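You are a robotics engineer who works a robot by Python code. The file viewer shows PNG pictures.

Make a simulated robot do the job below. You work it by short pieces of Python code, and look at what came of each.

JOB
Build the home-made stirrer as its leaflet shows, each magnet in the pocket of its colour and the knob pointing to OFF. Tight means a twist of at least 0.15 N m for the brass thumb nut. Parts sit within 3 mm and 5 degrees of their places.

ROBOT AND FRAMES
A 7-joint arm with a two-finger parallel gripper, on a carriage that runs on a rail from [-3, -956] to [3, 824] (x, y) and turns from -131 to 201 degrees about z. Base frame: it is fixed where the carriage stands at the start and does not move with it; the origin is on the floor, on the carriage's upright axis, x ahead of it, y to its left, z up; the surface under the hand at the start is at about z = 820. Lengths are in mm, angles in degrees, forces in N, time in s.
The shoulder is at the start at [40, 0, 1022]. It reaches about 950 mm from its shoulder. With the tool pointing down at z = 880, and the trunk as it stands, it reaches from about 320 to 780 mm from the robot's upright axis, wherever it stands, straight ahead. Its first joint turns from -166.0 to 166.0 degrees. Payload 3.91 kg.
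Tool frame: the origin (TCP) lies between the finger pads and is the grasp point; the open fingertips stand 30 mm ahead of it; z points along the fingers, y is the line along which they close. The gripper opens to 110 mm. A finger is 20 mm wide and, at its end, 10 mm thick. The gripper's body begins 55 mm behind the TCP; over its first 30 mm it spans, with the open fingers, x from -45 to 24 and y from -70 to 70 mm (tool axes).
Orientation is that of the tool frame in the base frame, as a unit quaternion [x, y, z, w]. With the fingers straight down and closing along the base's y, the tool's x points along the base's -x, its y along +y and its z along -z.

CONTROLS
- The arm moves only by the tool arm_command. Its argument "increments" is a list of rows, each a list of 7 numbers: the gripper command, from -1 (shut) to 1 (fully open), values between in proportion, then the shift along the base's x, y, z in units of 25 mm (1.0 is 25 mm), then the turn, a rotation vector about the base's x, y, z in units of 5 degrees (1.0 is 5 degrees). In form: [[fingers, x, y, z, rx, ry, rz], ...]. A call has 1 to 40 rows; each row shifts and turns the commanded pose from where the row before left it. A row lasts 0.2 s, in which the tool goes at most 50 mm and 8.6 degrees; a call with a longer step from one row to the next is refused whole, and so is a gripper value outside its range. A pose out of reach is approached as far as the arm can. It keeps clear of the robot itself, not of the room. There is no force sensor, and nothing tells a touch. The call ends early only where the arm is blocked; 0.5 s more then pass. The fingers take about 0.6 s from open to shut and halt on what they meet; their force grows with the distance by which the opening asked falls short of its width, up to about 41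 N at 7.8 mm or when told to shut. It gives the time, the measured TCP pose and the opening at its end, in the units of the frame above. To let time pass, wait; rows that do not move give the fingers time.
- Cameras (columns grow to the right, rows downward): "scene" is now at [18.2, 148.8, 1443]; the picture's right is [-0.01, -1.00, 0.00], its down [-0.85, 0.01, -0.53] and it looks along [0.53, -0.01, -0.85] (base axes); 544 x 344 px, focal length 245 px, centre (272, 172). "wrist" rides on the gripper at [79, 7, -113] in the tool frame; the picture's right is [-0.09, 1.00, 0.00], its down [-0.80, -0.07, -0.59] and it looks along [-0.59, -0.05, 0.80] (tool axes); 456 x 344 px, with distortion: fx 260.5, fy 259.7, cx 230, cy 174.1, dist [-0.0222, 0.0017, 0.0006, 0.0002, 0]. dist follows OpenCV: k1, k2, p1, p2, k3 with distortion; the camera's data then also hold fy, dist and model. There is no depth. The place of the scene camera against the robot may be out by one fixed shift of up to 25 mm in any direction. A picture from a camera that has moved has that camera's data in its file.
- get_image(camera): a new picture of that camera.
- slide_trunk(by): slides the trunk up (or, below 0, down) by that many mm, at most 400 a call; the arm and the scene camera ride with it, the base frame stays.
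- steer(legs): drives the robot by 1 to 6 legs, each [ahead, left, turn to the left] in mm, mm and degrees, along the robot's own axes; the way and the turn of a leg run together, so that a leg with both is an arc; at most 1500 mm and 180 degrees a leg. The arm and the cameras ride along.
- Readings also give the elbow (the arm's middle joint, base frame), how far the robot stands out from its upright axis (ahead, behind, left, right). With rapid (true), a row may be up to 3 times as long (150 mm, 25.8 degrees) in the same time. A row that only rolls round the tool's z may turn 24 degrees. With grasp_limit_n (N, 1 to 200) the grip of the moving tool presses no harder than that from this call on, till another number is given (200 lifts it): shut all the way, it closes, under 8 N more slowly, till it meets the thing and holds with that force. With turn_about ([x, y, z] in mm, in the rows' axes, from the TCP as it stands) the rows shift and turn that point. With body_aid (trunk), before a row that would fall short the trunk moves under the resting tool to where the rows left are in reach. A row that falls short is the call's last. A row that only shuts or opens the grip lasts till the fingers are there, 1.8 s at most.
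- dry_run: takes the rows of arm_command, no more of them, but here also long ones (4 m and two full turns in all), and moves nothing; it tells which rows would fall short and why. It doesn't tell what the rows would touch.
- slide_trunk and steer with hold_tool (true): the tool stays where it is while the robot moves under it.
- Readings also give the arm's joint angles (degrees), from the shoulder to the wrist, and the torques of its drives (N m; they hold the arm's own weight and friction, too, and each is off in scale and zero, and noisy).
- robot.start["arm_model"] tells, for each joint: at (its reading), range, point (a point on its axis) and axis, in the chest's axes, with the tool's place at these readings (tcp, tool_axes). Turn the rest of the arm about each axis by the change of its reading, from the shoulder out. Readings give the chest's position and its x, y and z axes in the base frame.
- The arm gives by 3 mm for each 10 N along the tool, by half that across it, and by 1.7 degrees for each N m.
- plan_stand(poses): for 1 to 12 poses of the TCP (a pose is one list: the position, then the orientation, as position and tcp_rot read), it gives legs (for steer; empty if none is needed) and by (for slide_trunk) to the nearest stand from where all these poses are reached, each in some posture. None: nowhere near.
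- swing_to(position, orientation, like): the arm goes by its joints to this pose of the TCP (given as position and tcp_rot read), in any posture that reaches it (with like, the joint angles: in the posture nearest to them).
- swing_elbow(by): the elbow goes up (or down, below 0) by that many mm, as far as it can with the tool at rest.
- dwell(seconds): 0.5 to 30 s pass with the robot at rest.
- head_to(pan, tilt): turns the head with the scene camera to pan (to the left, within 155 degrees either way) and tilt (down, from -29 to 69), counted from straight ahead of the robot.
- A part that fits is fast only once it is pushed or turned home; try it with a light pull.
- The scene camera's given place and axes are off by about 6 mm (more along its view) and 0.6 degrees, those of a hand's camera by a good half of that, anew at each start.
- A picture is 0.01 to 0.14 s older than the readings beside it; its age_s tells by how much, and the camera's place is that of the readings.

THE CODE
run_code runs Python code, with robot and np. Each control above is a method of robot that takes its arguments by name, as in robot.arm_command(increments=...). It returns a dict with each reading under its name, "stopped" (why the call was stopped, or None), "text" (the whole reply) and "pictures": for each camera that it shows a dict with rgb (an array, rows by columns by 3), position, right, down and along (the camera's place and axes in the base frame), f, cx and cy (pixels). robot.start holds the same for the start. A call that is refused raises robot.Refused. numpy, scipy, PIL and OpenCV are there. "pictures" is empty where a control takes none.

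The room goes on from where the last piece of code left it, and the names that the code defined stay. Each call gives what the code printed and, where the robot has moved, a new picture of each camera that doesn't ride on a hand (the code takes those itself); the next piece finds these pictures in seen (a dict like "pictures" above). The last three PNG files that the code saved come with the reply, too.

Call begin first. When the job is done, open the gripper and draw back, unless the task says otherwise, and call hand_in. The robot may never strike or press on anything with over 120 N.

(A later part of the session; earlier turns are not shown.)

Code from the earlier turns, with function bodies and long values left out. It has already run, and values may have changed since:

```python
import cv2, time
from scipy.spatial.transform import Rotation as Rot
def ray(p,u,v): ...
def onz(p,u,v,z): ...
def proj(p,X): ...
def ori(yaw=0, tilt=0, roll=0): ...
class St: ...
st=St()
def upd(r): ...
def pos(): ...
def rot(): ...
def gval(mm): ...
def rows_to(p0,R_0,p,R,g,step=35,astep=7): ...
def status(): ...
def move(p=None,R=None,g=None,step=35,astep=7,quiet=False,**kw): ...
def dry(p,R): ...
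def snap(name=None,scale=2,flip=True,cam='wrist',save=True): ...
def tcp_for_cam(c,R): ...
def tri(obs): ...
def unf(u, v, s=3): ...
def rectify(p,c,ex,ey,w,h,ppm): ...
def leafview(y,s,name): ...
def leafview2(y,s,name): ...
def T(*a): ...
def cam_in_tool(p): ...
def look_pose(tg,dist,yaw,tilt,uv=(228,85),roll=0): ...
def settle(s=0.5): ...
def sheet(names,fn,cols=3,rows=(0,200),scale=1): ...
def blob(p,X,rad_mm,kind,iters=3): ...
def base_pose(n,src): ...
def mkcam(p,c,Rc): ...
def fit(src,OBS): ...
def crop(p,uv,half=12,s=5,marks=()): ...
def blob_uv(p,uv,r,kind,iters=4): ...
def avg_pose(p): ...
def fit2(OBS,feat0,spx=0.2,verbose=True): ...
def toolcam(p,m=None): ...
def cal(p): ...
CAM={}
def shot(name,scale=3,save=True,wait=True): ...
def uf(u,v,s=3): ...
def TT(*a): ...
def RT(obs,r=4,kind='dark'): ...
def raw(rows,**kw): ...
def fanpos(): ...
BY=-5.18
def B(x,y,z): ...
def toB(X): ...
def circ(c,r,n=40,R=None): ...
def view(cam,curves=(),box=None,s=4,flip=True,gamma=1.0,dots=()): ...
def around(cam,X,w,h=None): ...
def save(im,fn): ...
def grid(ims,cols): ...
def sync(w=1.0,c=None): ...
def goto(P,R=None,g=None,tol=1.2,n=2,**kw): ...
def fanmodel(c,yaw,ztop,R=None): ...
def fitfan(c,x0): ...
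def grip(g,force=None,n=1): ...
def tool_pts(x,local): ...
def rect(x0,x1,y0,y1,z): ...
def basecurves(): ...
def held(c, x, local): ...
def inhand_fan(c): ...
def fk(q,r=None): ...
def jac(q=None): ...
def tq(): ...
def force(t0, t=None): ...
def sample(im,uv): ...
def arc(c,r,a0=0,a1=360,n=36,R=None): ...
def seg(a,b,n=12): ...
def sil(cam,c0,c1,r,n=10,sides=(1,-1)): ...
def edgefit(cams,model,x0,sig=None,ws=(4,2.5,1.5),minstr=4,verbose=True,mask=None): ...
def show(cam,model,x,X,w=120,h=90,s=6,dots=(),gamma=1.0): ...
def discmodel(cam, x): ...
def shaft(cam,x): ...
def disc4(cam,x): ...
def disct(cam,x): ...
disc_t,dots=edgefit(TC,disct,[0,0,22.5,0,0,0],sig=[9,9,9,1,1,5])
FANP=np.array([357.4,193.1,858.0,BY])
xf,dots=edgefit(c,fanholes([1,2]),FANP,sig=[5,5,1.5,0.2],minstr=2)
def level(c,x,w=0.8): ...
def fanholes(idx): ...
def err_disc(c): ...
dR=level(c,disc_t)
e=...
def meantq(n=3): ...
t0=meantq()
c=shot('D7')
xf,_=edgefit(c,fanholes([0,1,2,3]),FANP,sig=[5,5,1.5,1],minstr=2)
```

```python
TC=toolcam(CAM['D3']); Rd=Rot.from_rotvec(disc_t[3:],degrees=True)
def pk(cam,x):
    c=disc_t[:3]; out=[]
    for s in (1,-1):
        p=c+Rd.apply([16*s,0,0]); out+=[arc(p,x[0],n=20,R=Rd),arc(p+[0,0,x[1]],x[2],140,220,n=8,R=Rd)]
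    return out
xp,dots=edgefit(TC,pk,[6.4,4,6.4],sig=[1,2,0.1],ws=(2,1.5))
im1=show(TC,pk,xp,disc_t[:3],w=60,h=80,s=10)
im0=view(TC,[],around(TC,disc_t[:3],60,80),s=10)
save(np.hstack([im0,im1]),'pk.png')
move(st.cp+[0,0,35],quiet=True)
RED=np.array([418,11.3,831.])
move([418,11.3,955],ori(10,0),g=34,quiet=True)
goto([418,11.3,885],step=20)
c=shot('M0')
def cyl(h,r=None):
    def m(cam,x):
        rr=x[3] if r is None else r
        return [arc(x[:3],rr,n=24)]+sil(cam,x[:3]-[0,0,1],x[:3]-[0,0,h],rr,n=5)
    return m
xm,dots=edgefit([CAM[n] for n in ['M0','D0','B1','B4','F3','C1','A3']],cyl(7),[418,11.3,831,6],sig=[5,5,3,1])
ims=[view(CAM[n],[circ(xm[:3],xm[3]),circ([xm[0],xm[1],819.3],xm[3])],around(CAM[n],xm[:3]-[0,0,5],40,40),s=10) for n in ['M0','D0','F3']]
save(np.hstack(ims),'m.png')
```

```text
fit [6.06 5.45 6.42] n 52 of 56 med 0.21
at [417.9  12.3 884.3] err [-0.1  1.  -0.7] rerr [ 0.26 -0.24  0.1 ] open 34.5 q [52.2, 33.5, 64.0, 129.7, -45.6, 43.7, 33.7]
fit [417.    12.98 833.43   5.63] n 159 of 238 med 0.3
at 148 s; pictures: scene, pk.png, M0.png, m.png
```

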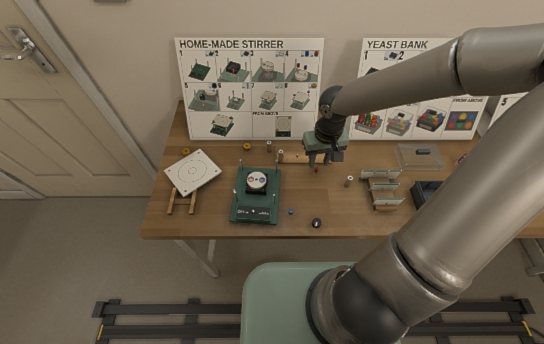

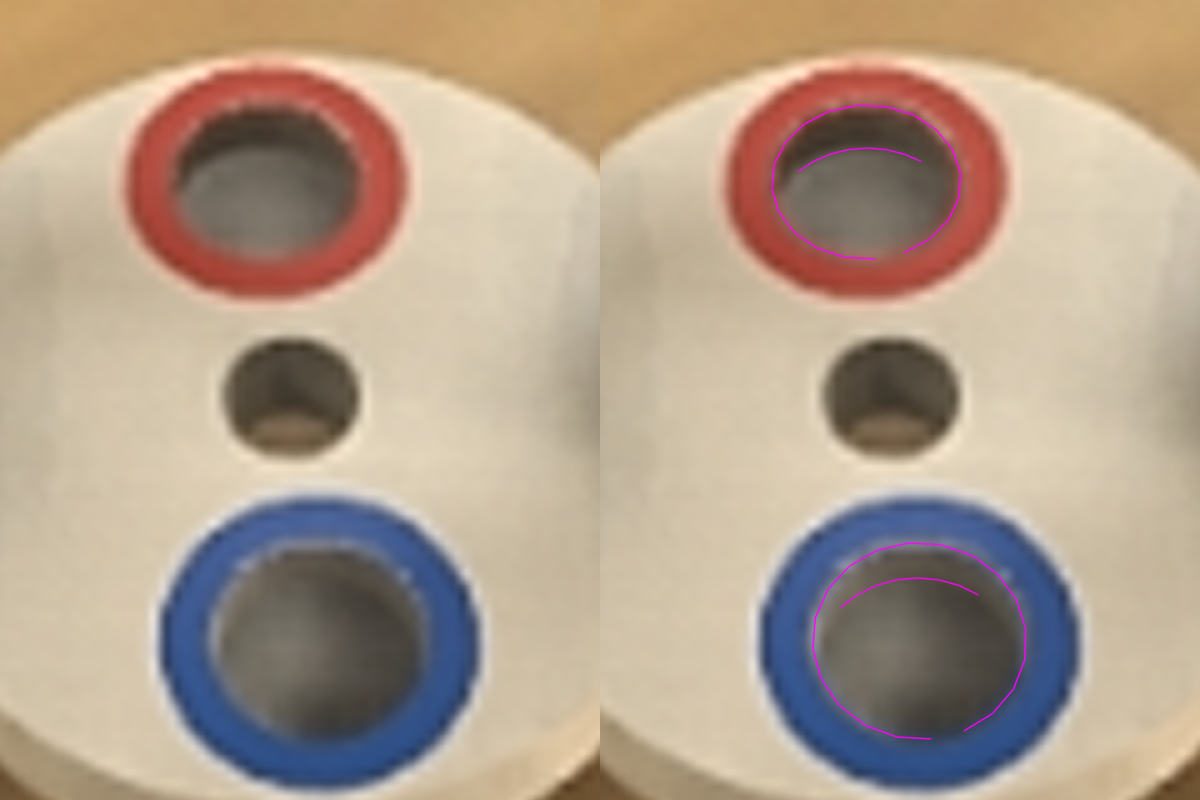

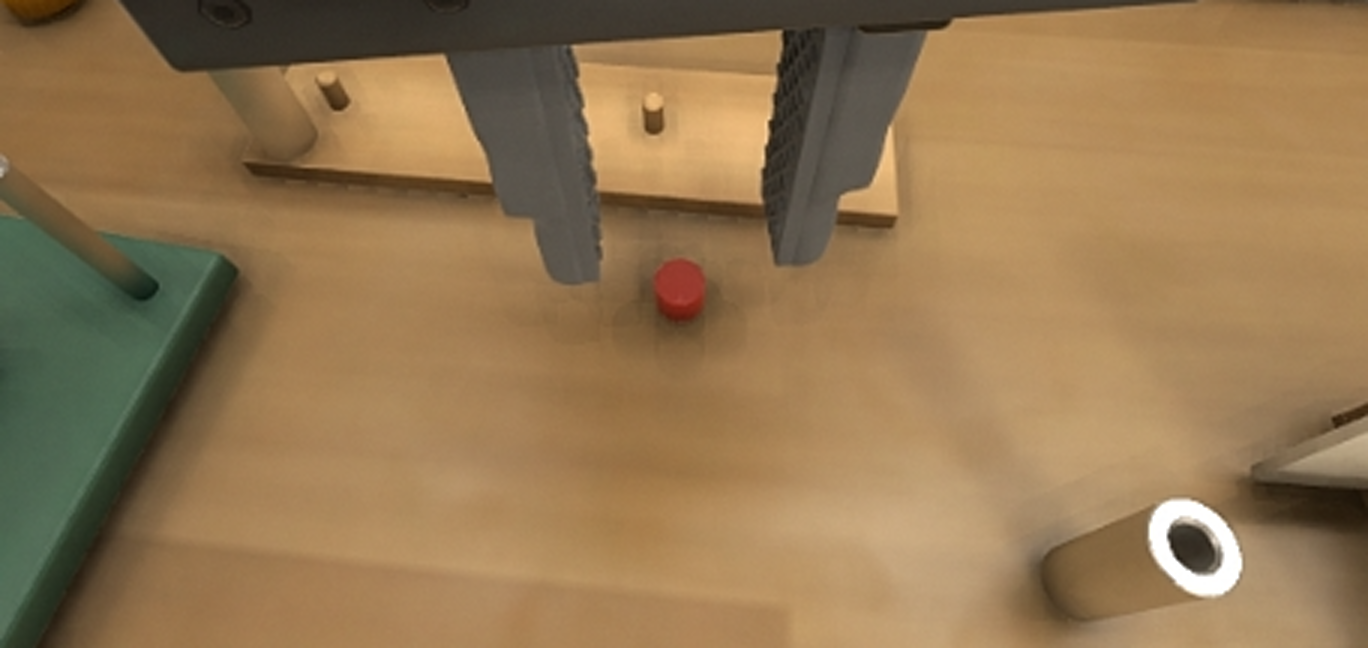

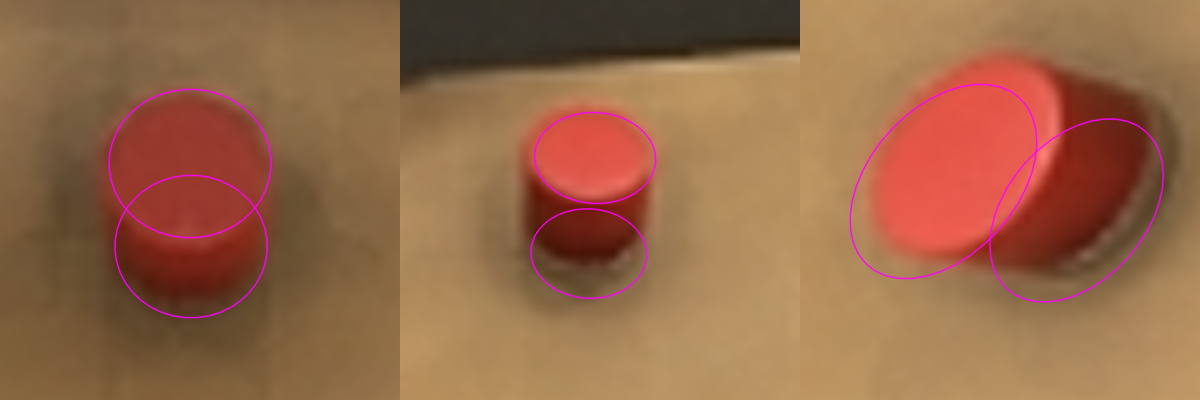

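```python
ZT=819.0; ZB=833.0
def viewang(cam,X):
    v=np.array(cam['position'])-np.array(X); return np.degrees(np.arctan2(v[1],v[0]))
def outline(cam,top,h,r,ax=np.array([0,0,-1.]),n=14,bev=0.0):
    top=np.array(top,float); a=viewang(cam,top); bot=top+ax*h
    return [arc(top+ax*bev,r,a+100,a+260,n),arc(bot,r,a-70,a+70,n)]+sil(cam,top+ax*1.5,bot-ax*1,r,n=5)
def mag(cam,x): return outline(cam,x[:3],x[3],x[4])
for ns in (['M0','D0','F3','B4','C1','A3','B1','F2'],):
    xm,dots=edgefit([CAM[n] for n in ns],mag,[417.5,12.3,832,10,6],sig=[5,5,3,3,1],ws=(5,3,2,1.5))
move([417.5,12.3,862],quiet=True,step=12)
c=shot('M1',save=False)
x1,dots=edgefit(c,mag,xm,sig=[5,5,.01,3,1],ws=(5,3,2,1.5)); print(c['tcpf'])
im=view(c,[a for a,b in mag(c,x1)]+[(circ([x1[0],x1[1],ZT],6),1)],around(c,x1[:3]-[0,0,5],60,50),s=10,dots=dots[0])
save(np.hstack([im,view(c,[],around(c,x1[:3]-[0,0,5],60,50),s=10)]),'m.png')
```

```text
fit [418.09  12.55 833.58  11.04   5.18] n 202 of 304 med 0.3
fit [417.8   12.79 833.58   9.52   5.79] n 36 of 38 med 0.16
[417.61439095  12.70249502 863.42978161]
at 149 s; pictures: scene, m.png
```

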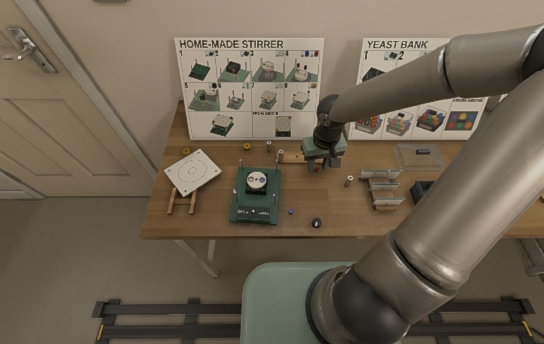

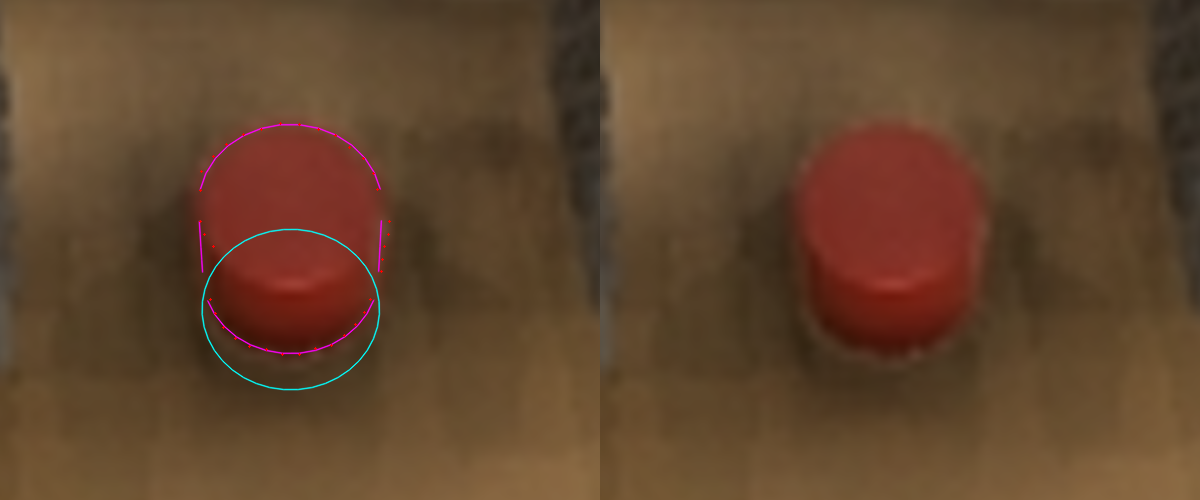

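```python
x1,dots=edgefit(c,mag,[418.5,12.7,832.3,10,5.9],sig=[5,5,.01,3,1],ws=(3,2,1.5))
d=x1[:3]-c['tcpf']
move(st.cp+[d[0],d[1],856.3-c['tcpf'][2]],step=4,quiet=True)
c=shot('M2',save=False); print(c['tcpf'],fk(st.r['joint angles'])[2])
grip(0,20)
c=shot('M3',save=False); zg=np.mean([CAM['M2']['tcpf'][2],c['tcpf'][2],fk(st.r['joint angles'])[2][2]]); print(zg)
move(st.cp+[0,0,30],step=10,quiet=True)
c=shot('M4',save=False); TC=toolcam(c)
def magt(cam,x):
    top=x[:3]; ax=np.array([0,0,1.])
    return [arc(top,x[4],120,240,14),arc(top+ax*x[3],x[4],-60,60,14)]
red_t,dots=edgefit(TC,magt,[0,0,zg-832.3,10,5.9],sig=[5,5,.01,3,.05],ws=(4,3,2,1.5))
im=view(TC,[a for a,b in magt(TC,red_t)]+[(circ([red_t[0],red_t[1],zg-ZT],6),1)],around(TC,[0,0,30],60,50),s=10,dots=dots[0])
save(np.hstack([im,view(TC,[],around(TC,[0,0,30],60,50),s=10)]),'m.png')
```

```text
fit [418.48  12.84 832.3    9.53   5.86] n 36 of 38 med 0.17
[418.19452152  13.13992164 855.69116755] [418.2599955   13.32280095 854.47377582]
opening 10.8 None
854.4331243017117
fit [ 0.71 -0.06 22.13  9.44  5.91] n 25 of 28 med 0.09
at 154 s; pictures: scene, m.png
```

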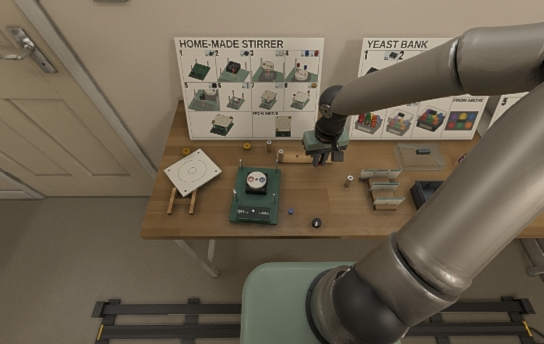

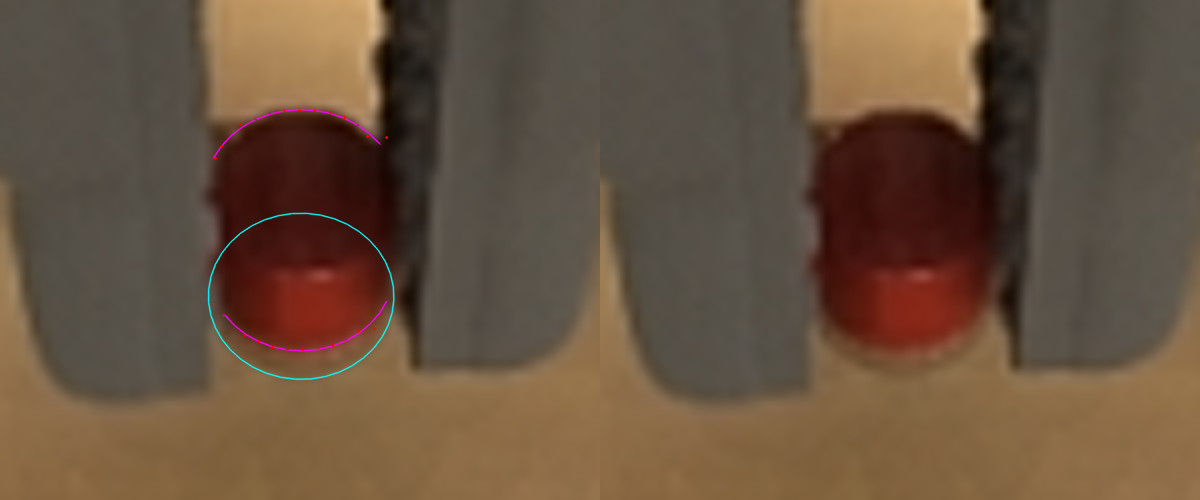

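```python
mag_b=np.array([0.3,-0.06,35.4])
move([418,13,955],quiet=True)
PR=B(0,16,869)
move([PR[0],PR[1],955],ori(BY+90,0),quiet=True)
goto([PR[0],PR[1],869+35.4+8],step=15)
def fingermask(op):
    # pixels not covered by the fingers at this opening
    m=np.zeros((344,456),np.uint8); tc=toolcam(CAM['M4'])
    for s in (1,-1):
        for (z0,z1,th) in [(12,31,11.5),(-55,12,19)]:
            P=np.array([[x,s*y,z] for x in(-11,11) for y in(op/2-1,op/2+th) for z in (z0,z1)])
            cv2.fillConvexPoly(m,cv2.convexHull(np.round(proj(tc,P)).astype(np.int32)),1)
    return m
def mk_mask(op,cyls=(),dil=3):
    m=fingermask(op); tc=toolcam(CAM['M4'])
    for c0,r,z0,z1 in cyls:
        P=np.vstack([circ([c0[0],c0[1],z],r) for z in(z0,z1)]); cv2.fillConvexPoly(m,cv2.convexHull(np.round(proj(tc,P)).astype(np.int32)),1)
    m=cv2.dilate(m,np.ones((2*dil+1,2*dil+1),np.uint8))
    return lambda uv:m[np.clip(np.round(uv[:,1]).astype(int),0,343),np.clip(np.round(uv[:,0]).astype(int),0,455)]==0
def discfan(cam,x):
    return disc4(cam,x[:4])+fanholes([0,1,2,3])(cam,np.r_[x[:2],x[2]-11,BY])
def err_mag(c,sign,sv=False):
    mask=mk_mask(12,[(mag_b,6,22,36)])
    xd,dots=edgefit(c,discfan,[357.4,193.5,869,BY+90],sig=[4,4,2,3],mask=mask,verbose=sv,minstr=3)
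    p=xd[:3]+sign*16*np.array([np.cos(np.radians(xd[3])),np.sin(np.radians(xd[3])),0])
    if sv: save(np.hstack([show(c,discfan,xd,xd[:3],110,110,6,dots[0]),view(c,[],around(c,xd[:3],110,110),s=6)]),'m.png')
    return p-(c['tcpf']+c['Rf'].apply(mag_b))
c=shot('M5',save=False); e=err_mag(c,1); print(e)
move(st.cp+[e[0],e[1],e[2]+2.5],quiet=True,step=3)
c=shot('M5',save=False); e=err_mag(c,1,True); print(e)
```

```text
at [359.  209.  911.6] err [ 0.3  0.1 -0.8] rerr [0.12 0.2  0.06] open 10.8 q [29.0, 41.2, 78.1, 127.9, -51.4, 55.2, -4.0]
[ 0.61571625  0.7112705  -7.69270684]
fit [357.53 193.44 868.26  84.91] n 101 of 168 med 0.09
[ 1.21329024  0.91137708 -3.70038025]
at 160 s; pictures: scene, m.png
```

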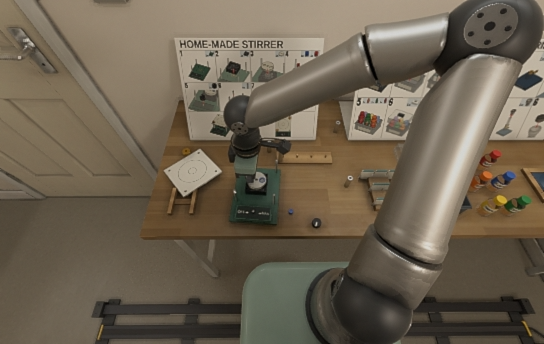

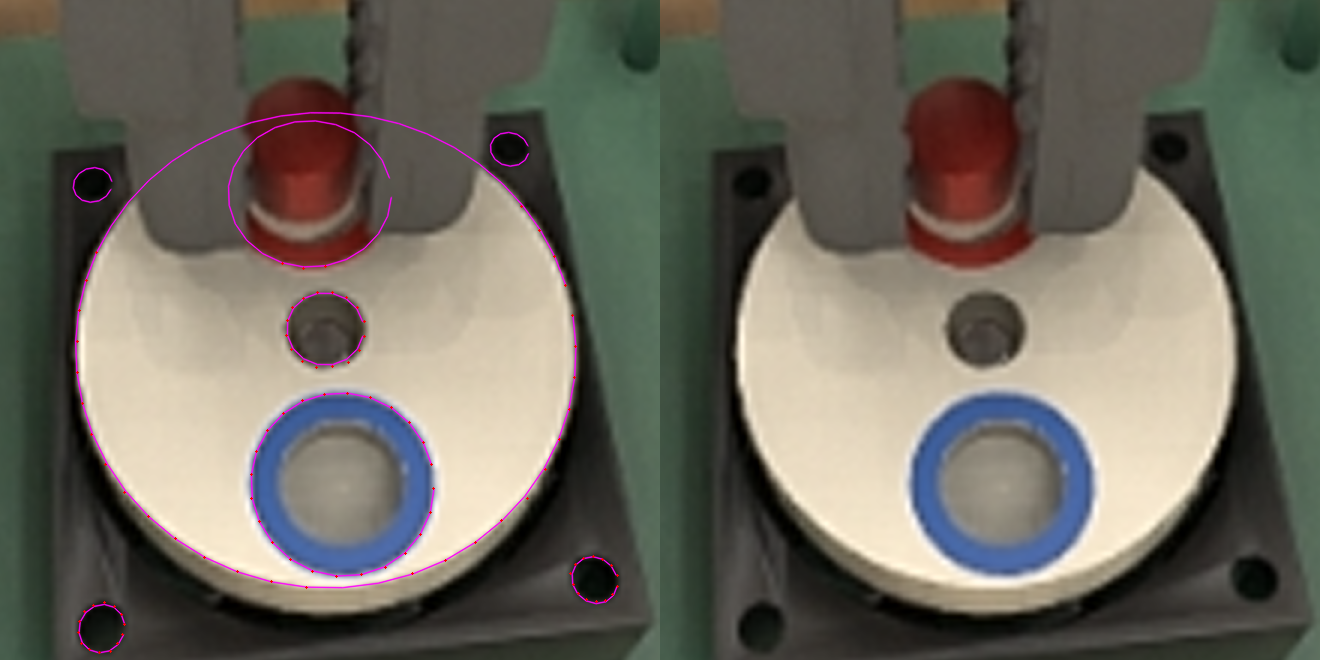

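```python
def servo(errf,zoff=None,tol=0.3,n=8,gain=0.7,pr=True):
    for i in range(n):
        c=cal(snap(save=False)); e=errf(c)
        if pr: print('servo',e.round(2))
        dz=0 if zoff is None else e[2]+zoff
        if np.linalg.norm(e[:2])<tol and abs(dz)<1.0: break
        move(st.cp+[e[0]*gain,e[1]*gain,dz*gain],quiet=True,step=3)
    return e
def descend(errf,t0,depth,fmax=8,dz=1.2,gain=0.5,n=20,latmax=1.5):
    tot=np.zeros(2)
    for i in range(n):
        c=cal(snap(save=False)); e=errf(c); F=force(t0)
        print('z',st.cp[2].round(1),'e',e.round(2),'F',F[:3].round(1))
        if F[2]>fmax or e[2]>depth: break
        d=e[:2]*gain*(e[2]<0.3); 
        move(st.cp+[d[0],d[1],-dz],quiet=True,step=1.5)
    return e,F
ef=lambda c:err_mag(c,1)
servo(ef,2.0); t0=meantq()
descend(ef,t0,6.5,fmax=6)
c=shot('M5',save=False); e=err_mag(c,1,True)
```

```text
servo [ 1.21  0.91 -3.7 ]
servo [-0.09  0.92 -2.14]
servo [-0.3  -0.65 -1.97]
servo [-0.35 -0.81 -1.96]
servo [ 0.71  0.35 -1.96]
servo [ 0.27 -0.14 -1.89]
servo [-0.6  -0.17 -1.92]
servo [-0.85  0.62 -1.73]
z 906.3 e [ 0.13 -0.2  -2.72] F [ 0.2 -0.1  0. ]
z 905.1 e [ 0.2   0.58 -1.87] F [0.1 0.2 0.6]
z 903.9 e [ 0.32  0.08 -0.75] F [-0.3 -0.4  0.2]
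z 902.7 e [ 0.07 -0.06  1.35] F [ 0.4 -0.2  0.3]
z 901.5 e [ 0.11 -0.07  1.94] F [0.6 0.4 1.1]
z 900.3 e [ 0.1  -0.28  2.21] F [-0.2 -0.3  4.1]
z 899.1 e [ 0.17 -0.71  4.73] F [ 1.   0.2 -0.1]
z 897.9 e [ 0.08 -0.71  4.72] F [0.3 0.3 2.6]
z 896.7 e [ 0.08 -0.7   4.75] F [ 0.  -1.   6.9]
fit [357.67 193.3  868.09  84.92] n 98 of 168 med 0.14
at 169 s; pictures: scene, m.png
```

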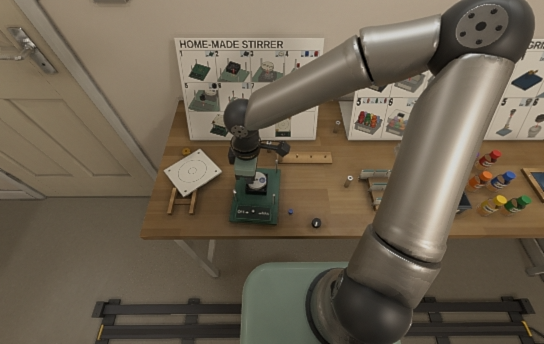

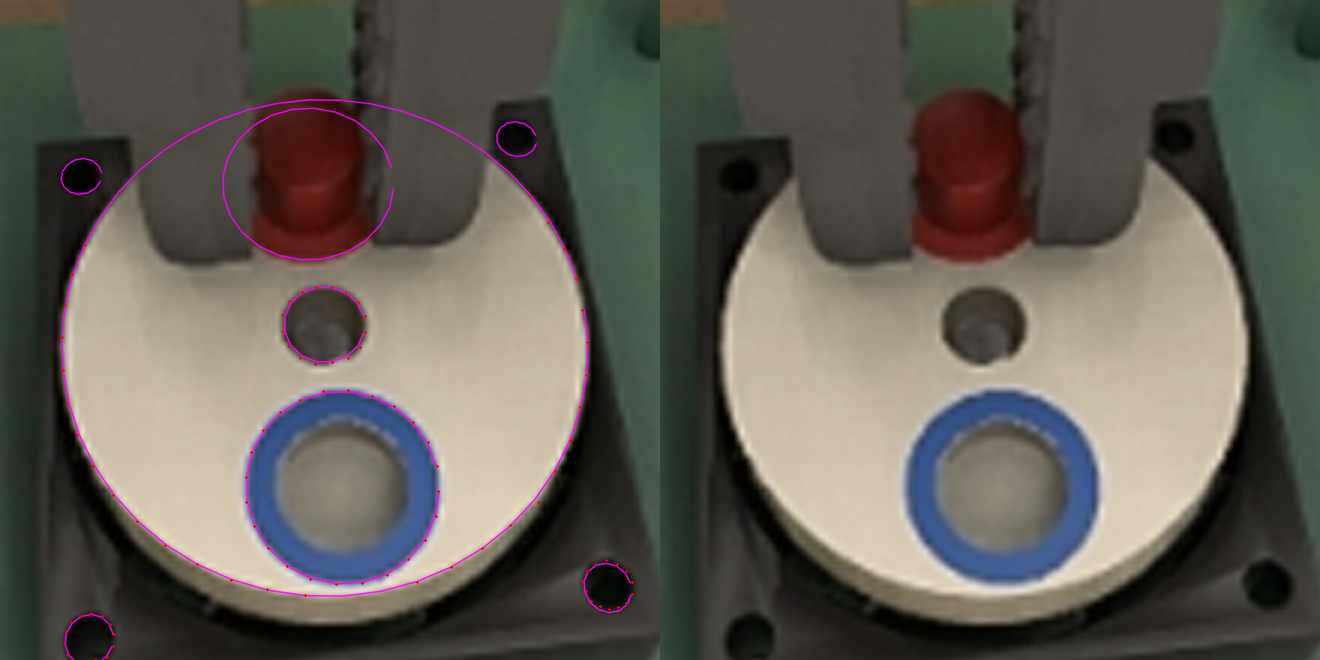

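```python
move(st.cp+[0,0,-2],quiet=True,step=1); c=cal(snap(save=False)); print(ef(c).round(2),force(t0).round(1))
move(st.cp+[0,0,3.5],quiet=True)
grip(26)
move(st.cp+[0,0,25],quiet=True,step=8)
c=shot('M6',save=False)
xd,dots=edgefit(c,discfan,[357.4,193.5,869,BY+90],sig=[4,4,2,3],mask=mk_mask(26),minstr=3)
def pocket(xd,sign): return xd[:3]+sign*16*np.array([np.cos(np.radians(xd[3])),np.sin(np.radians(xd[3])),0])
p=pocket(xd,1)
save(np.hstack([view(c,[circ(p,6),circ(p+[0,0,7.3],6)],around(c,xd[:3],110,110),s=6),view(c,[],around(c,xd[:3],110,110),s=6)]),'m.png')
move(st.cp+[0,0,40],quiet=True)
move([400,100,980],ori(0,0))
BLUE=np.array([278,98.,831.5]); KNOB=np.array([250,30,838.])
for P in ([278,98,855],[250,30,855]):
    print(robot.plan_stand(poses=[[*P,*map(float,ori(y,0).as_quat())] for y in (0,90)]+[[357,193,900,*map(float,ori(85,0).as_quat())]])['text'])
print(st.r['text'])
```

```text
[ 0.08 -0.67  4.73] [-2.8 -3.   8.7  0.  -0.  -0. ]
opening 25.8 None
fit [358.77 194.57 868.18  84.76] n 125 of 168 med 0.13
t 176.7 pos [399.8, 101.1, 980.8] rpy [ 0.34 -0.11 -0.23] open 25.8 stop None q [52.3, 20.3, 77.6, 125.4, -25.0, 52.6, 40.4]
legs: []
by: -100.0
legs: []
by: -200.0
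time: 176.7
position: [399.8, 101.1, 980.8]
tcp_rot: [0.002, 1.0, 0.003, 0.001]
opening: 25.8
joint angles: [52.3, 20.3, 77.6, 125.4, -25.0, 52.6, 40.4]
joint torques: [0.51, -6.7, 4.02, -6.45, -0.16, -0.11, 0.03]
elbow: [154.8, -88.4, 1379.3]
joints allow a turn about the tool's z of: [150.0, -260.0]
trunk travel left (down, up): [-467.0, 123.0]
robot x, y, heading: [4.7, 1.3, -0.1]
stands out: [458.0, 209.0, 1035.0, 1166.0]
chest position: [-0.7, 1.1, 1022.3]
chest axes: [[1.0, 0.0, 0.0], [0.0, 1.0, 0.0], [0.0, 0.0, 1.0]]
head pan, tilt: [-0.8, 57.8]
at 177 s; pictures: scene, m.png
```

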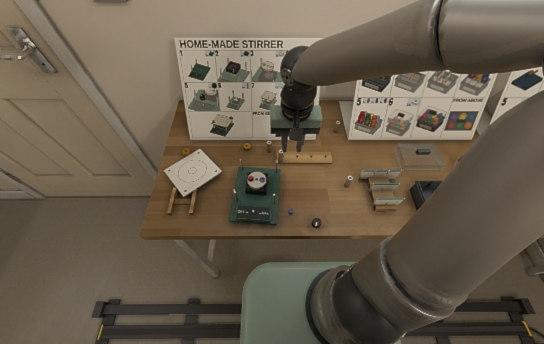

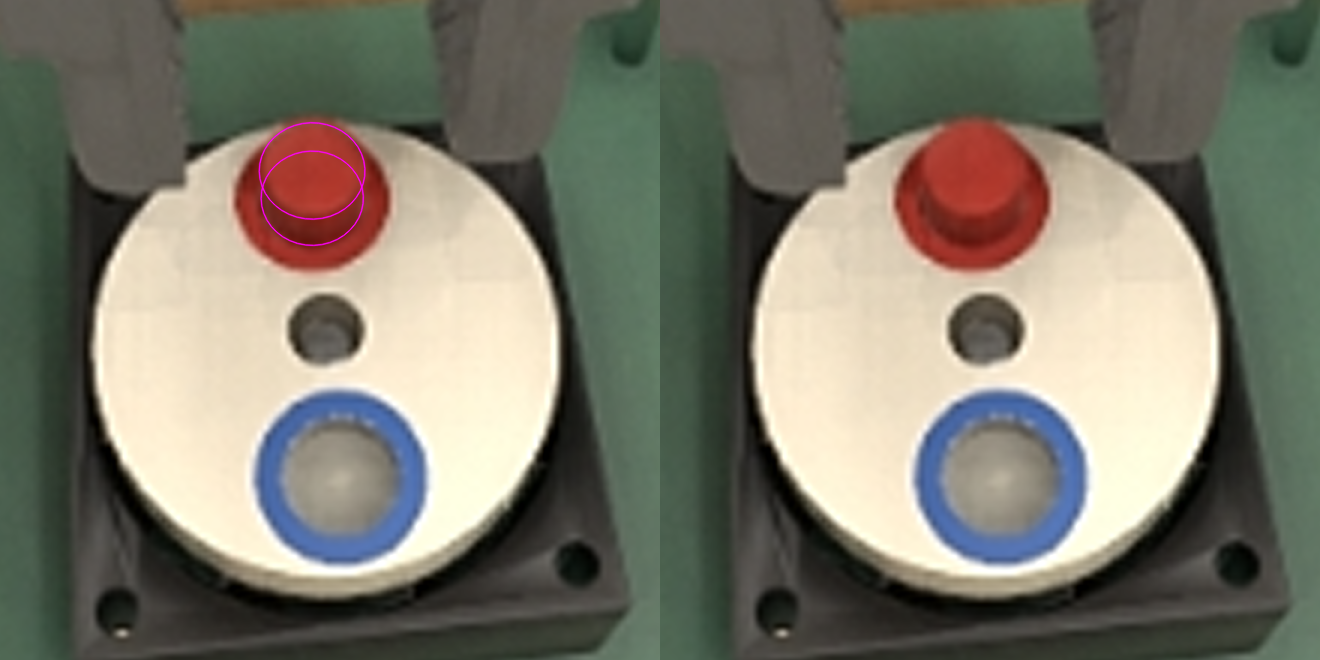

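```python
r=upd(robot.steer(legs=[[0,-200,0]],hold_tool=True)); print(r['text'])
st.cp=pos(); st.cR=ori(0,0)
goto([400,100,980],ori(0,0))
move([278,98,960],ori(30,0),g=34,quiet=True)
goto([278,98,885],step=20)
c=shot('N0')
xb,dots=edgefit([CAM[n] for n in ['B1','B2','B3','B4','C5','C7','C8','A3','A2']],mag,[278,98,832,10,5.9],sig=[5,5,3,3,1],ws=(5,3,2,1.5))
xb,dots=edgefit(c,mag,np.r_[xb[:2],832,9.5,5.9],sig=[5,5,.01,3,.1],ws=(6,3,2,1.5))
```

```text
time: 181.1
position: [400.2, 97.2, 979.3]
tcp_rot: [0.001, 1.0, 0.002, 0.001]
opening: 25.8
joint angles: [8.3, 31.9, 62.6, 108.1, -32.6, 60.1, 67.9]
joint torques: [1.2, -13.71, 5.82, -6.37, -0.05, -0.17, 0.06]
elbow: [259.0, -200.1, 1334.5]
trunk travel left (down, up): [-467.0, 123.0]
robot x, y, heading: [-4.3, -199.0, -0.3]
stands out: [452.0, 209.0, 1236.0, 964.0]
chest position: [-1.2, -201.7, 1022.2]
chest axes: [[1.0, -0.0016, -0.0001], [0.0016, 1.0, 0.0002], [0.0001, -0.0002, 1.0]]
head pan, tilt: [-0.8, 57.8]
at [400.1 100.  980.7] err [ 0.1 -0.   0.7] rerr [ 0.21 -0.07 -0.19] open 25.8 q [7.8, 32.0, 62.4, 107.8, -32.7, 60.2, 68.2]
at [277.6  97.9 885.7] err [-0.4 -0.1  0.7] rerr [ 0.37 -0.21 -0.2 ] open 34.0 q [1.6, 33.4, 63.1, 129.0, -45.1, 43.7, 63.0]
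fit [278.17  99.25 833.12  10.21   5.74] n 310 of 342 med 0.23
fit [278.94  99.87 832.     9.64   5.92] n 38 of 38 med 0.07
at 186 s; pictures: scene, N0.png
```

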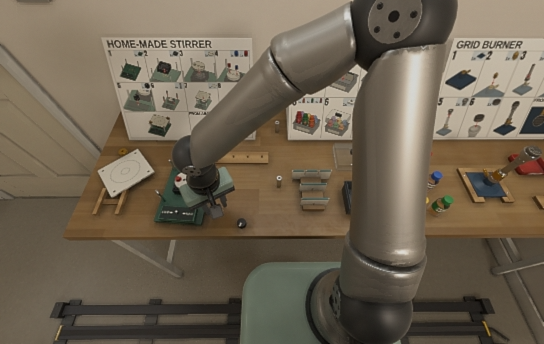

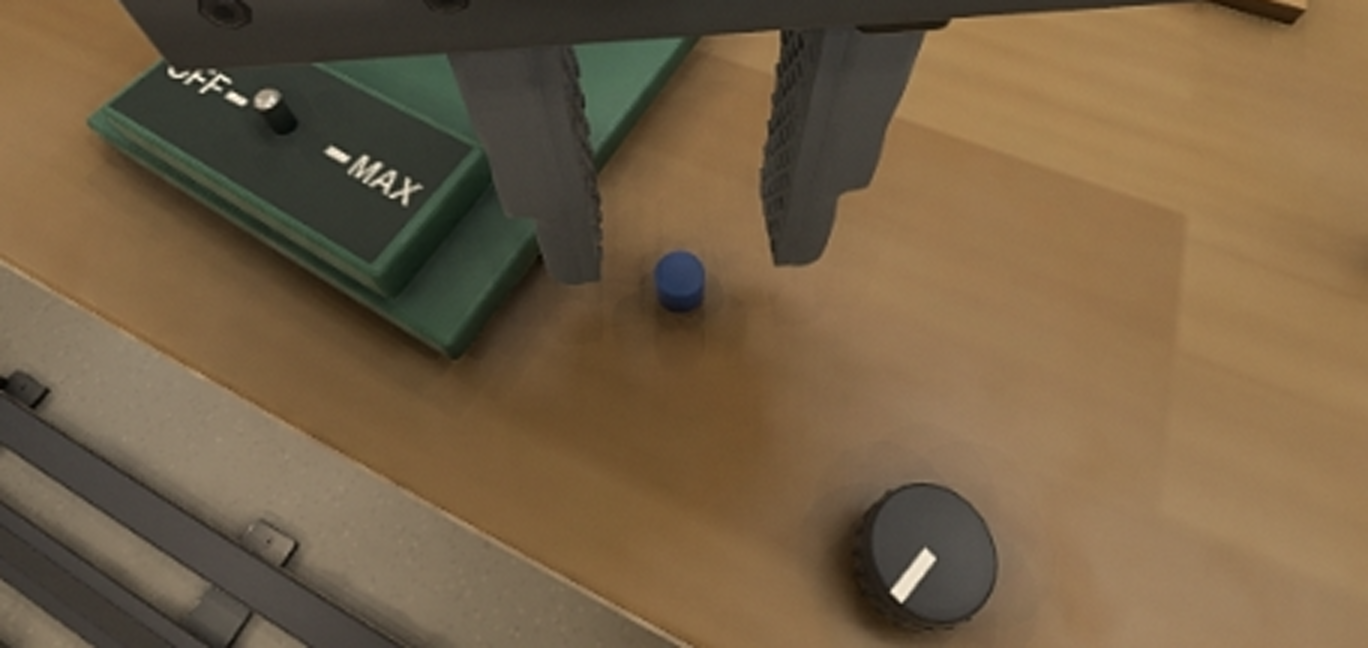

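```python
def zfused(c): return (2*c['tcpf'][2]+fk(st.r['joint angles'])[2][2])/3
d=xb[:3]-c['tcpf']
move(st.cp+[d[0],d[1],864-c['tcpf'][2]],g=28,step=10,quiet=True)
c=shot('N1',save=False); xb,dots=edgefit(c,mag,xb,sig=[5,5,.01,3,.1],ws=(6,3,2,1.5)); d=xb[:3]-c['tcpf']; print(d)
assert np.linalg.norm(d[:2])<3
move(st.cp+[d[0]*.7,d[1]*.7,856.0-zfused(c)],step=4,quiet=True)
c=shot('N2',save=False); z1=zfused(c)
grip(0,20)
c=shot('N3',save=False); zg=(z1+zfused(c))/2; print(z1,zg)
move(st.cp+[0,0,30],step=10,quiet=True)
c=shot('N4',save=False); TC=toolcam(c)
blue_t,dots=edgefit(TC,magt,[0,0,zg-832.0,9.5,5.9],sig=[5,5,.01,3,.05],ws=(4,3,2,1.5))
im=view(TC,[a for a,b in magt(TC,blue_t)]+[(circ([blue_t[0],blue_t[1],zg-ZT],6),1)],around(TC,[0,0,30],60,50),s=10,dots=dots[0])
save(np.hstack([im,view(TC,[],around(TC,[0,0,30],60,50),s=10)]),'m.png')
```

```text
fit [278.38  99.38 832.     9.64   5.82] n 37 of 38 med 0.18
[ -0.36754763  -1.73609997 -29.28048709]
opening 10.6 None
857.8386127885673 857.8188024125766
fit [ 0.64 -0.16 25.82  9.51  5.91] n 27 of 28 med 0.1
at 192 s; pictures: scene, m.png
```

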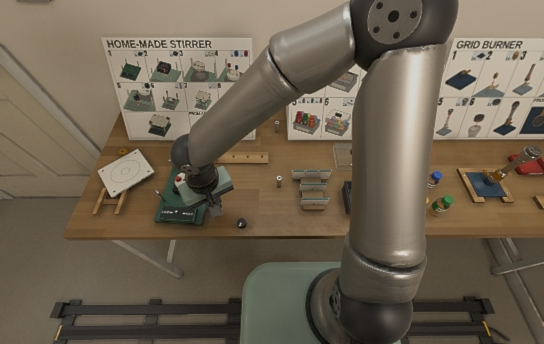

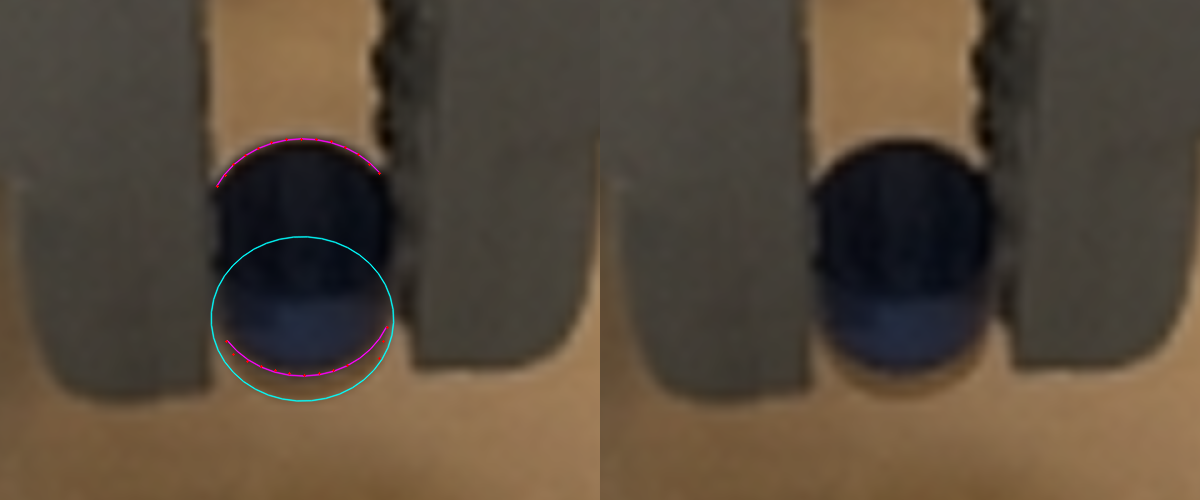

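```python
mag_b=np.array([0.8,-0.1,38.8])
move([278,99,960],quiet=True)
PBl=B(0,-16,869)
move([PBl[0],PBl[1]+0.8,960],ori(BY+90,0),quiet=True)
goto([PBl[0],PBl[1]+0.8,869+38.8+14],step=15)
def discfan2(cam,x):
    m=disc4(cam,x[:4]); return [m[0],m[2]]+fanholes([0,1,2,3])(cam,np.r_[x[:2],x[2]-11,BY])
def err_mag(c,sign,sv=False):
    mask=mk_mask(12,[(mag_b,6,25,39)])
    xd,dots=edgefit(c,discfan2,[357.4,193.5,869,BY+90],sig=[4,4,2,0.3],mask=mask,verbose=sv,minstr=3)
    if sv: save(np.hstack([show(c,discfan2,xd,xd[:3],110,110,6,dots[0]),view(c,[],around(c,xd[:3],110,110),s=6)]),'m.png')
    return pocket(xd,sign)-(c['tcpf']+c['Rf'].apply(mag_b))
ef=lambda c:err_mag(c,-1)
c=shot('N5',save=False); e=err_mag(c,-1,True); print(e)
move(st.cp+[e[0],e[1],e[2]+4],quiet=True,step=3)
c=shot('N5',save=False); e=err_mag(c,-1,True); print(e)
```

```text
at [355.9 177.3 923.2] err [ 0.2 -0.5  1.4] rerr [-0.01  0.3  -0.27] open 10.6 q [-1.1, 50.3, 71.3, 106.1, -52.9, 65.6, 7.4]
fit [358.17 193.54 869.67  84.82] n 46 of 128 med 0.15
[  0.97991729   1.09313977 -14.67434692]
fit [357.74 194.1  869.1   84.8 ] n 36 of 128 med 0.12
[ 0.33017242  0.40114037 -3.6943556 ]
at 199 s; pictures: scene, m.png
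```

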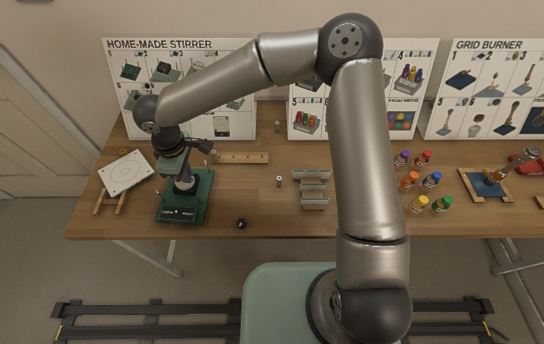

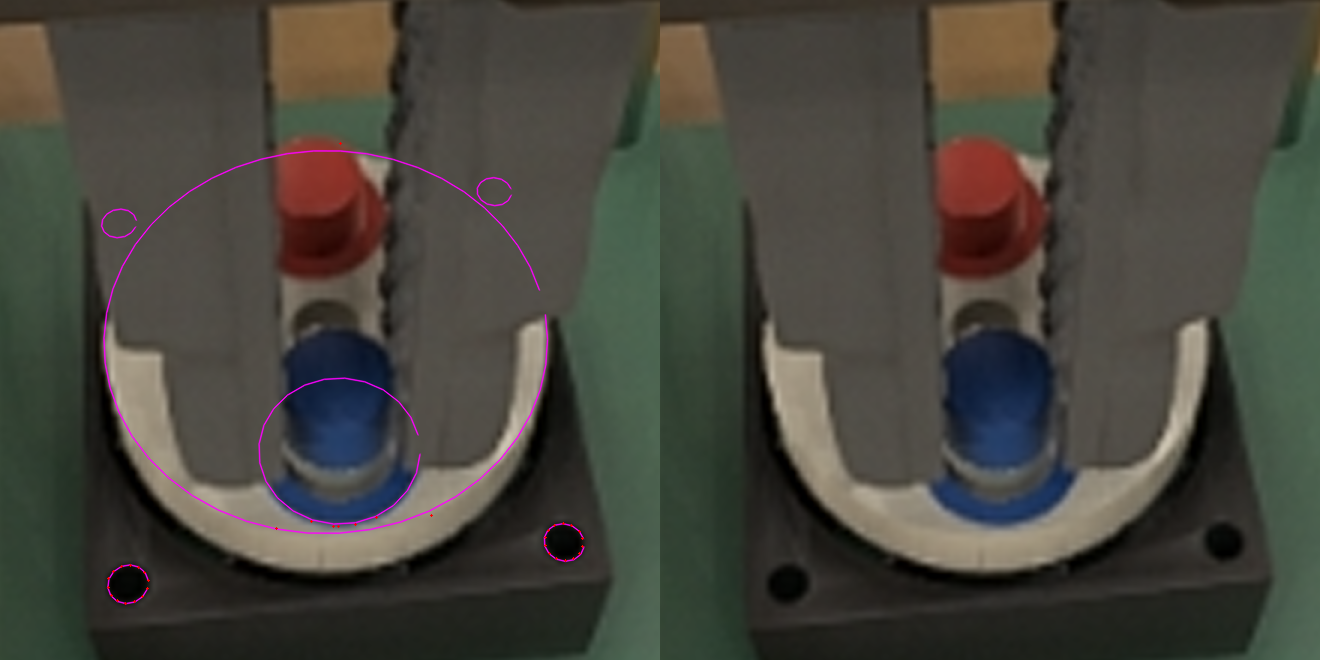

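```python
t0=meantq()
e,F=descend(ef,t0,6.5,fmax=9)
c=shot('N6',save=False); e=err_mag(c,-1,True); print(e)
```

```text
z 911.1 e [ 0.33  0.43 -3.69] F [-0.2 -0.   0.1]
z 909.9 e [ 0.25  0.42 -2.85] F [ 0.3 -0.2  0.9]
z 908.7 e [ 0.21  0.5  -1.27] F [ 0.2 -0.4  1.3]
z 907.5 e [0.19 0.51 0.34] F [ 0.6 -0.1  1.1]
z 906.3 e [ 0.87 -0.24  1.44] F [ 0.6  1.  -1.1]
z 905.1 e [0.54 0.04 2.09] F [ 0.5  0.2 -0. ]
z 903.9 e [0.12 0.04 3.23] F [ 0.3 -0.3  0.9]
z 902.7 e [-0.01 -0.55  4.4 ] F [ 0.2 -1.   0. ]
z 901.5 e [-0.39 -0.36  4.87] F [-0.3 -1.1  1.9]
z 900.3 e [-0.02 -0.18  5.73] F [0.3 0.1 3.1]
z 899.1 e [-0.03 -0.16  5.74] F [ 0.2 -1.2  6.6]
z 897.9 e [-0.   -0.14  5.75] F [-0.  -2.2 11.3]
fit [357.37 193.25 869.24  84.82] n 28 of 128 med 0.09
[-0.01147536 -0.13306356  6.00913168]
at 206 s; pictures: scene, m.png
```

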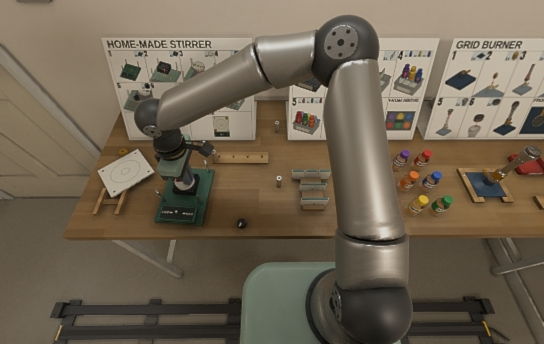

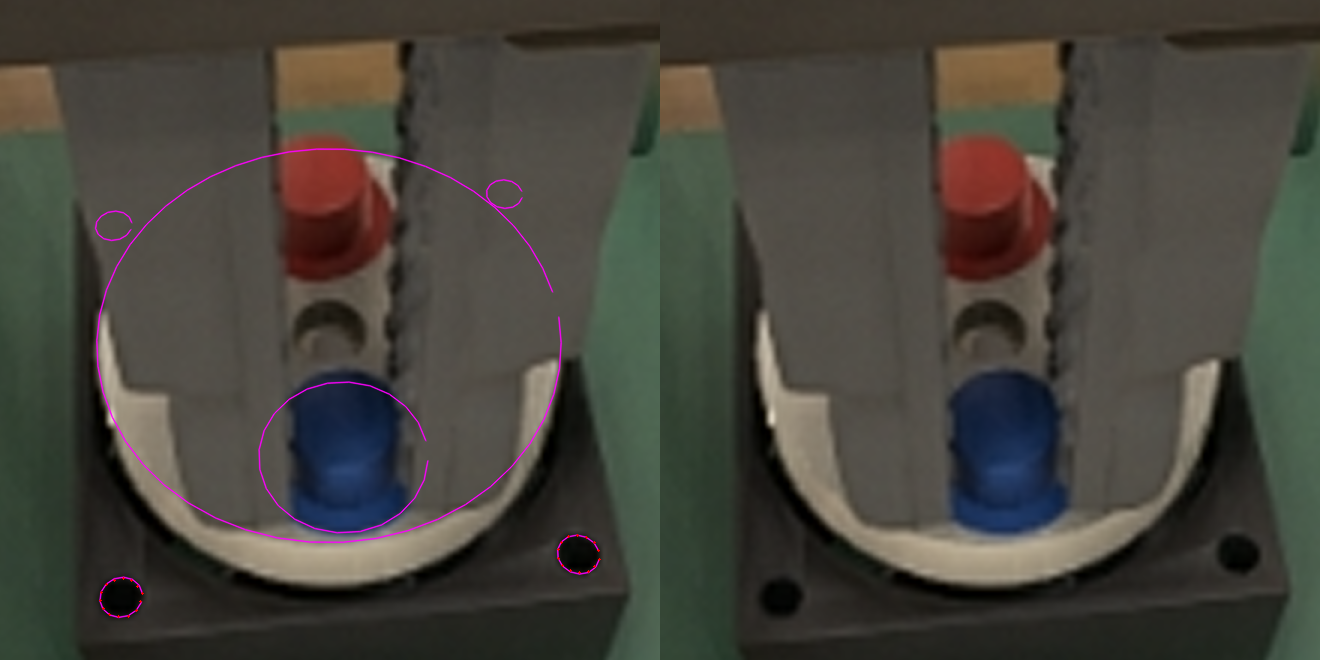

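```python
move(st.cp+[0,0,3],quiet=True)
grip(26)
move(st.cp+[0,0,30],quiet=True,step=8)
move([350,190,950],ori(BY,0),g=70,quiet=True)
c=shot('N7',save=False)
xd,dots=edgefit(c,discfan,[357.4,193.5,869,BY+90],sig=[4,4,2,3],mask=mk_mask(70),minstr=3)
cv=[circ(pocket(xd,s)+[0,0,h],6) for s in(1,-1) for h in (0,8)]
save(np.hstack([view(c,cv,around(c,xd[:3],90,70),s=7),view(c,[],around(c,xd[:3],90,70),s=7)]),'m.png')
KS=B(-90,0,858)
P,R=look_pose(KS,195,BY,0,(228,95)); print(P)
move(P+[0,0,25],R,quiet=True); move(P,R); shot('K0',save=False)
P,R=look_pose(KS,195,BY+70,5,(228,95)); print(P)
move(P,R); shot('K1',save=False)
move([250,30,950],ori(30,0),g=46,quiet=True)
goto([250,30,890],step=20); shot('K2',save=False)
save(grid([view(CAM['K0'],[],around(CAM['K0'],KS,100,70),s=6),view(CAM['K1'],[],around(CAM['K1'],KS,100,70),s=6),view(CAM['K2'],[],around(CAM['K2'],[250,30,832],100,70),s=6,gamma=0.7),view(CAM['D3'],[],around(CAM['D3'],[250,30,832],100,70),s=6,gamma=0.7)],2),'k.png')
```

```text
opening 25.2 None
fit [358.02 193.72 869.34  84.77] n 158 of 168 med 0.13
[280.81304241 200.06389843 928.42965531]
t 213.1 pos [282.3, 199.0, 929.5] rpy [ 0.1   0.23 -5.27] open 69.9 stop None q [-16.4, 34.1, 54.9, 110.9, -34.8, 53.3, 93.8]
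[270.46234359 207.6083728  929.31970891]
t 216.1 pos [271.2, 207.8, 931.9] rpy [ 0.2  -5.02 64.89] open 69.9 stop None q [-7.5, 42.0, 70.5, 114.1, -50.3, 55.3, 37.4]
at [249.8  31.6 890.1] err [-0.2  1.6  0.1] rerr [ 0.05 -0.13  0.09] open 45.8 q [15.2, 26.0, 71.1, 140.5, -42.0, 38.4, 58.9]
at 221 s; pictures: scene, m.png, k.png
```

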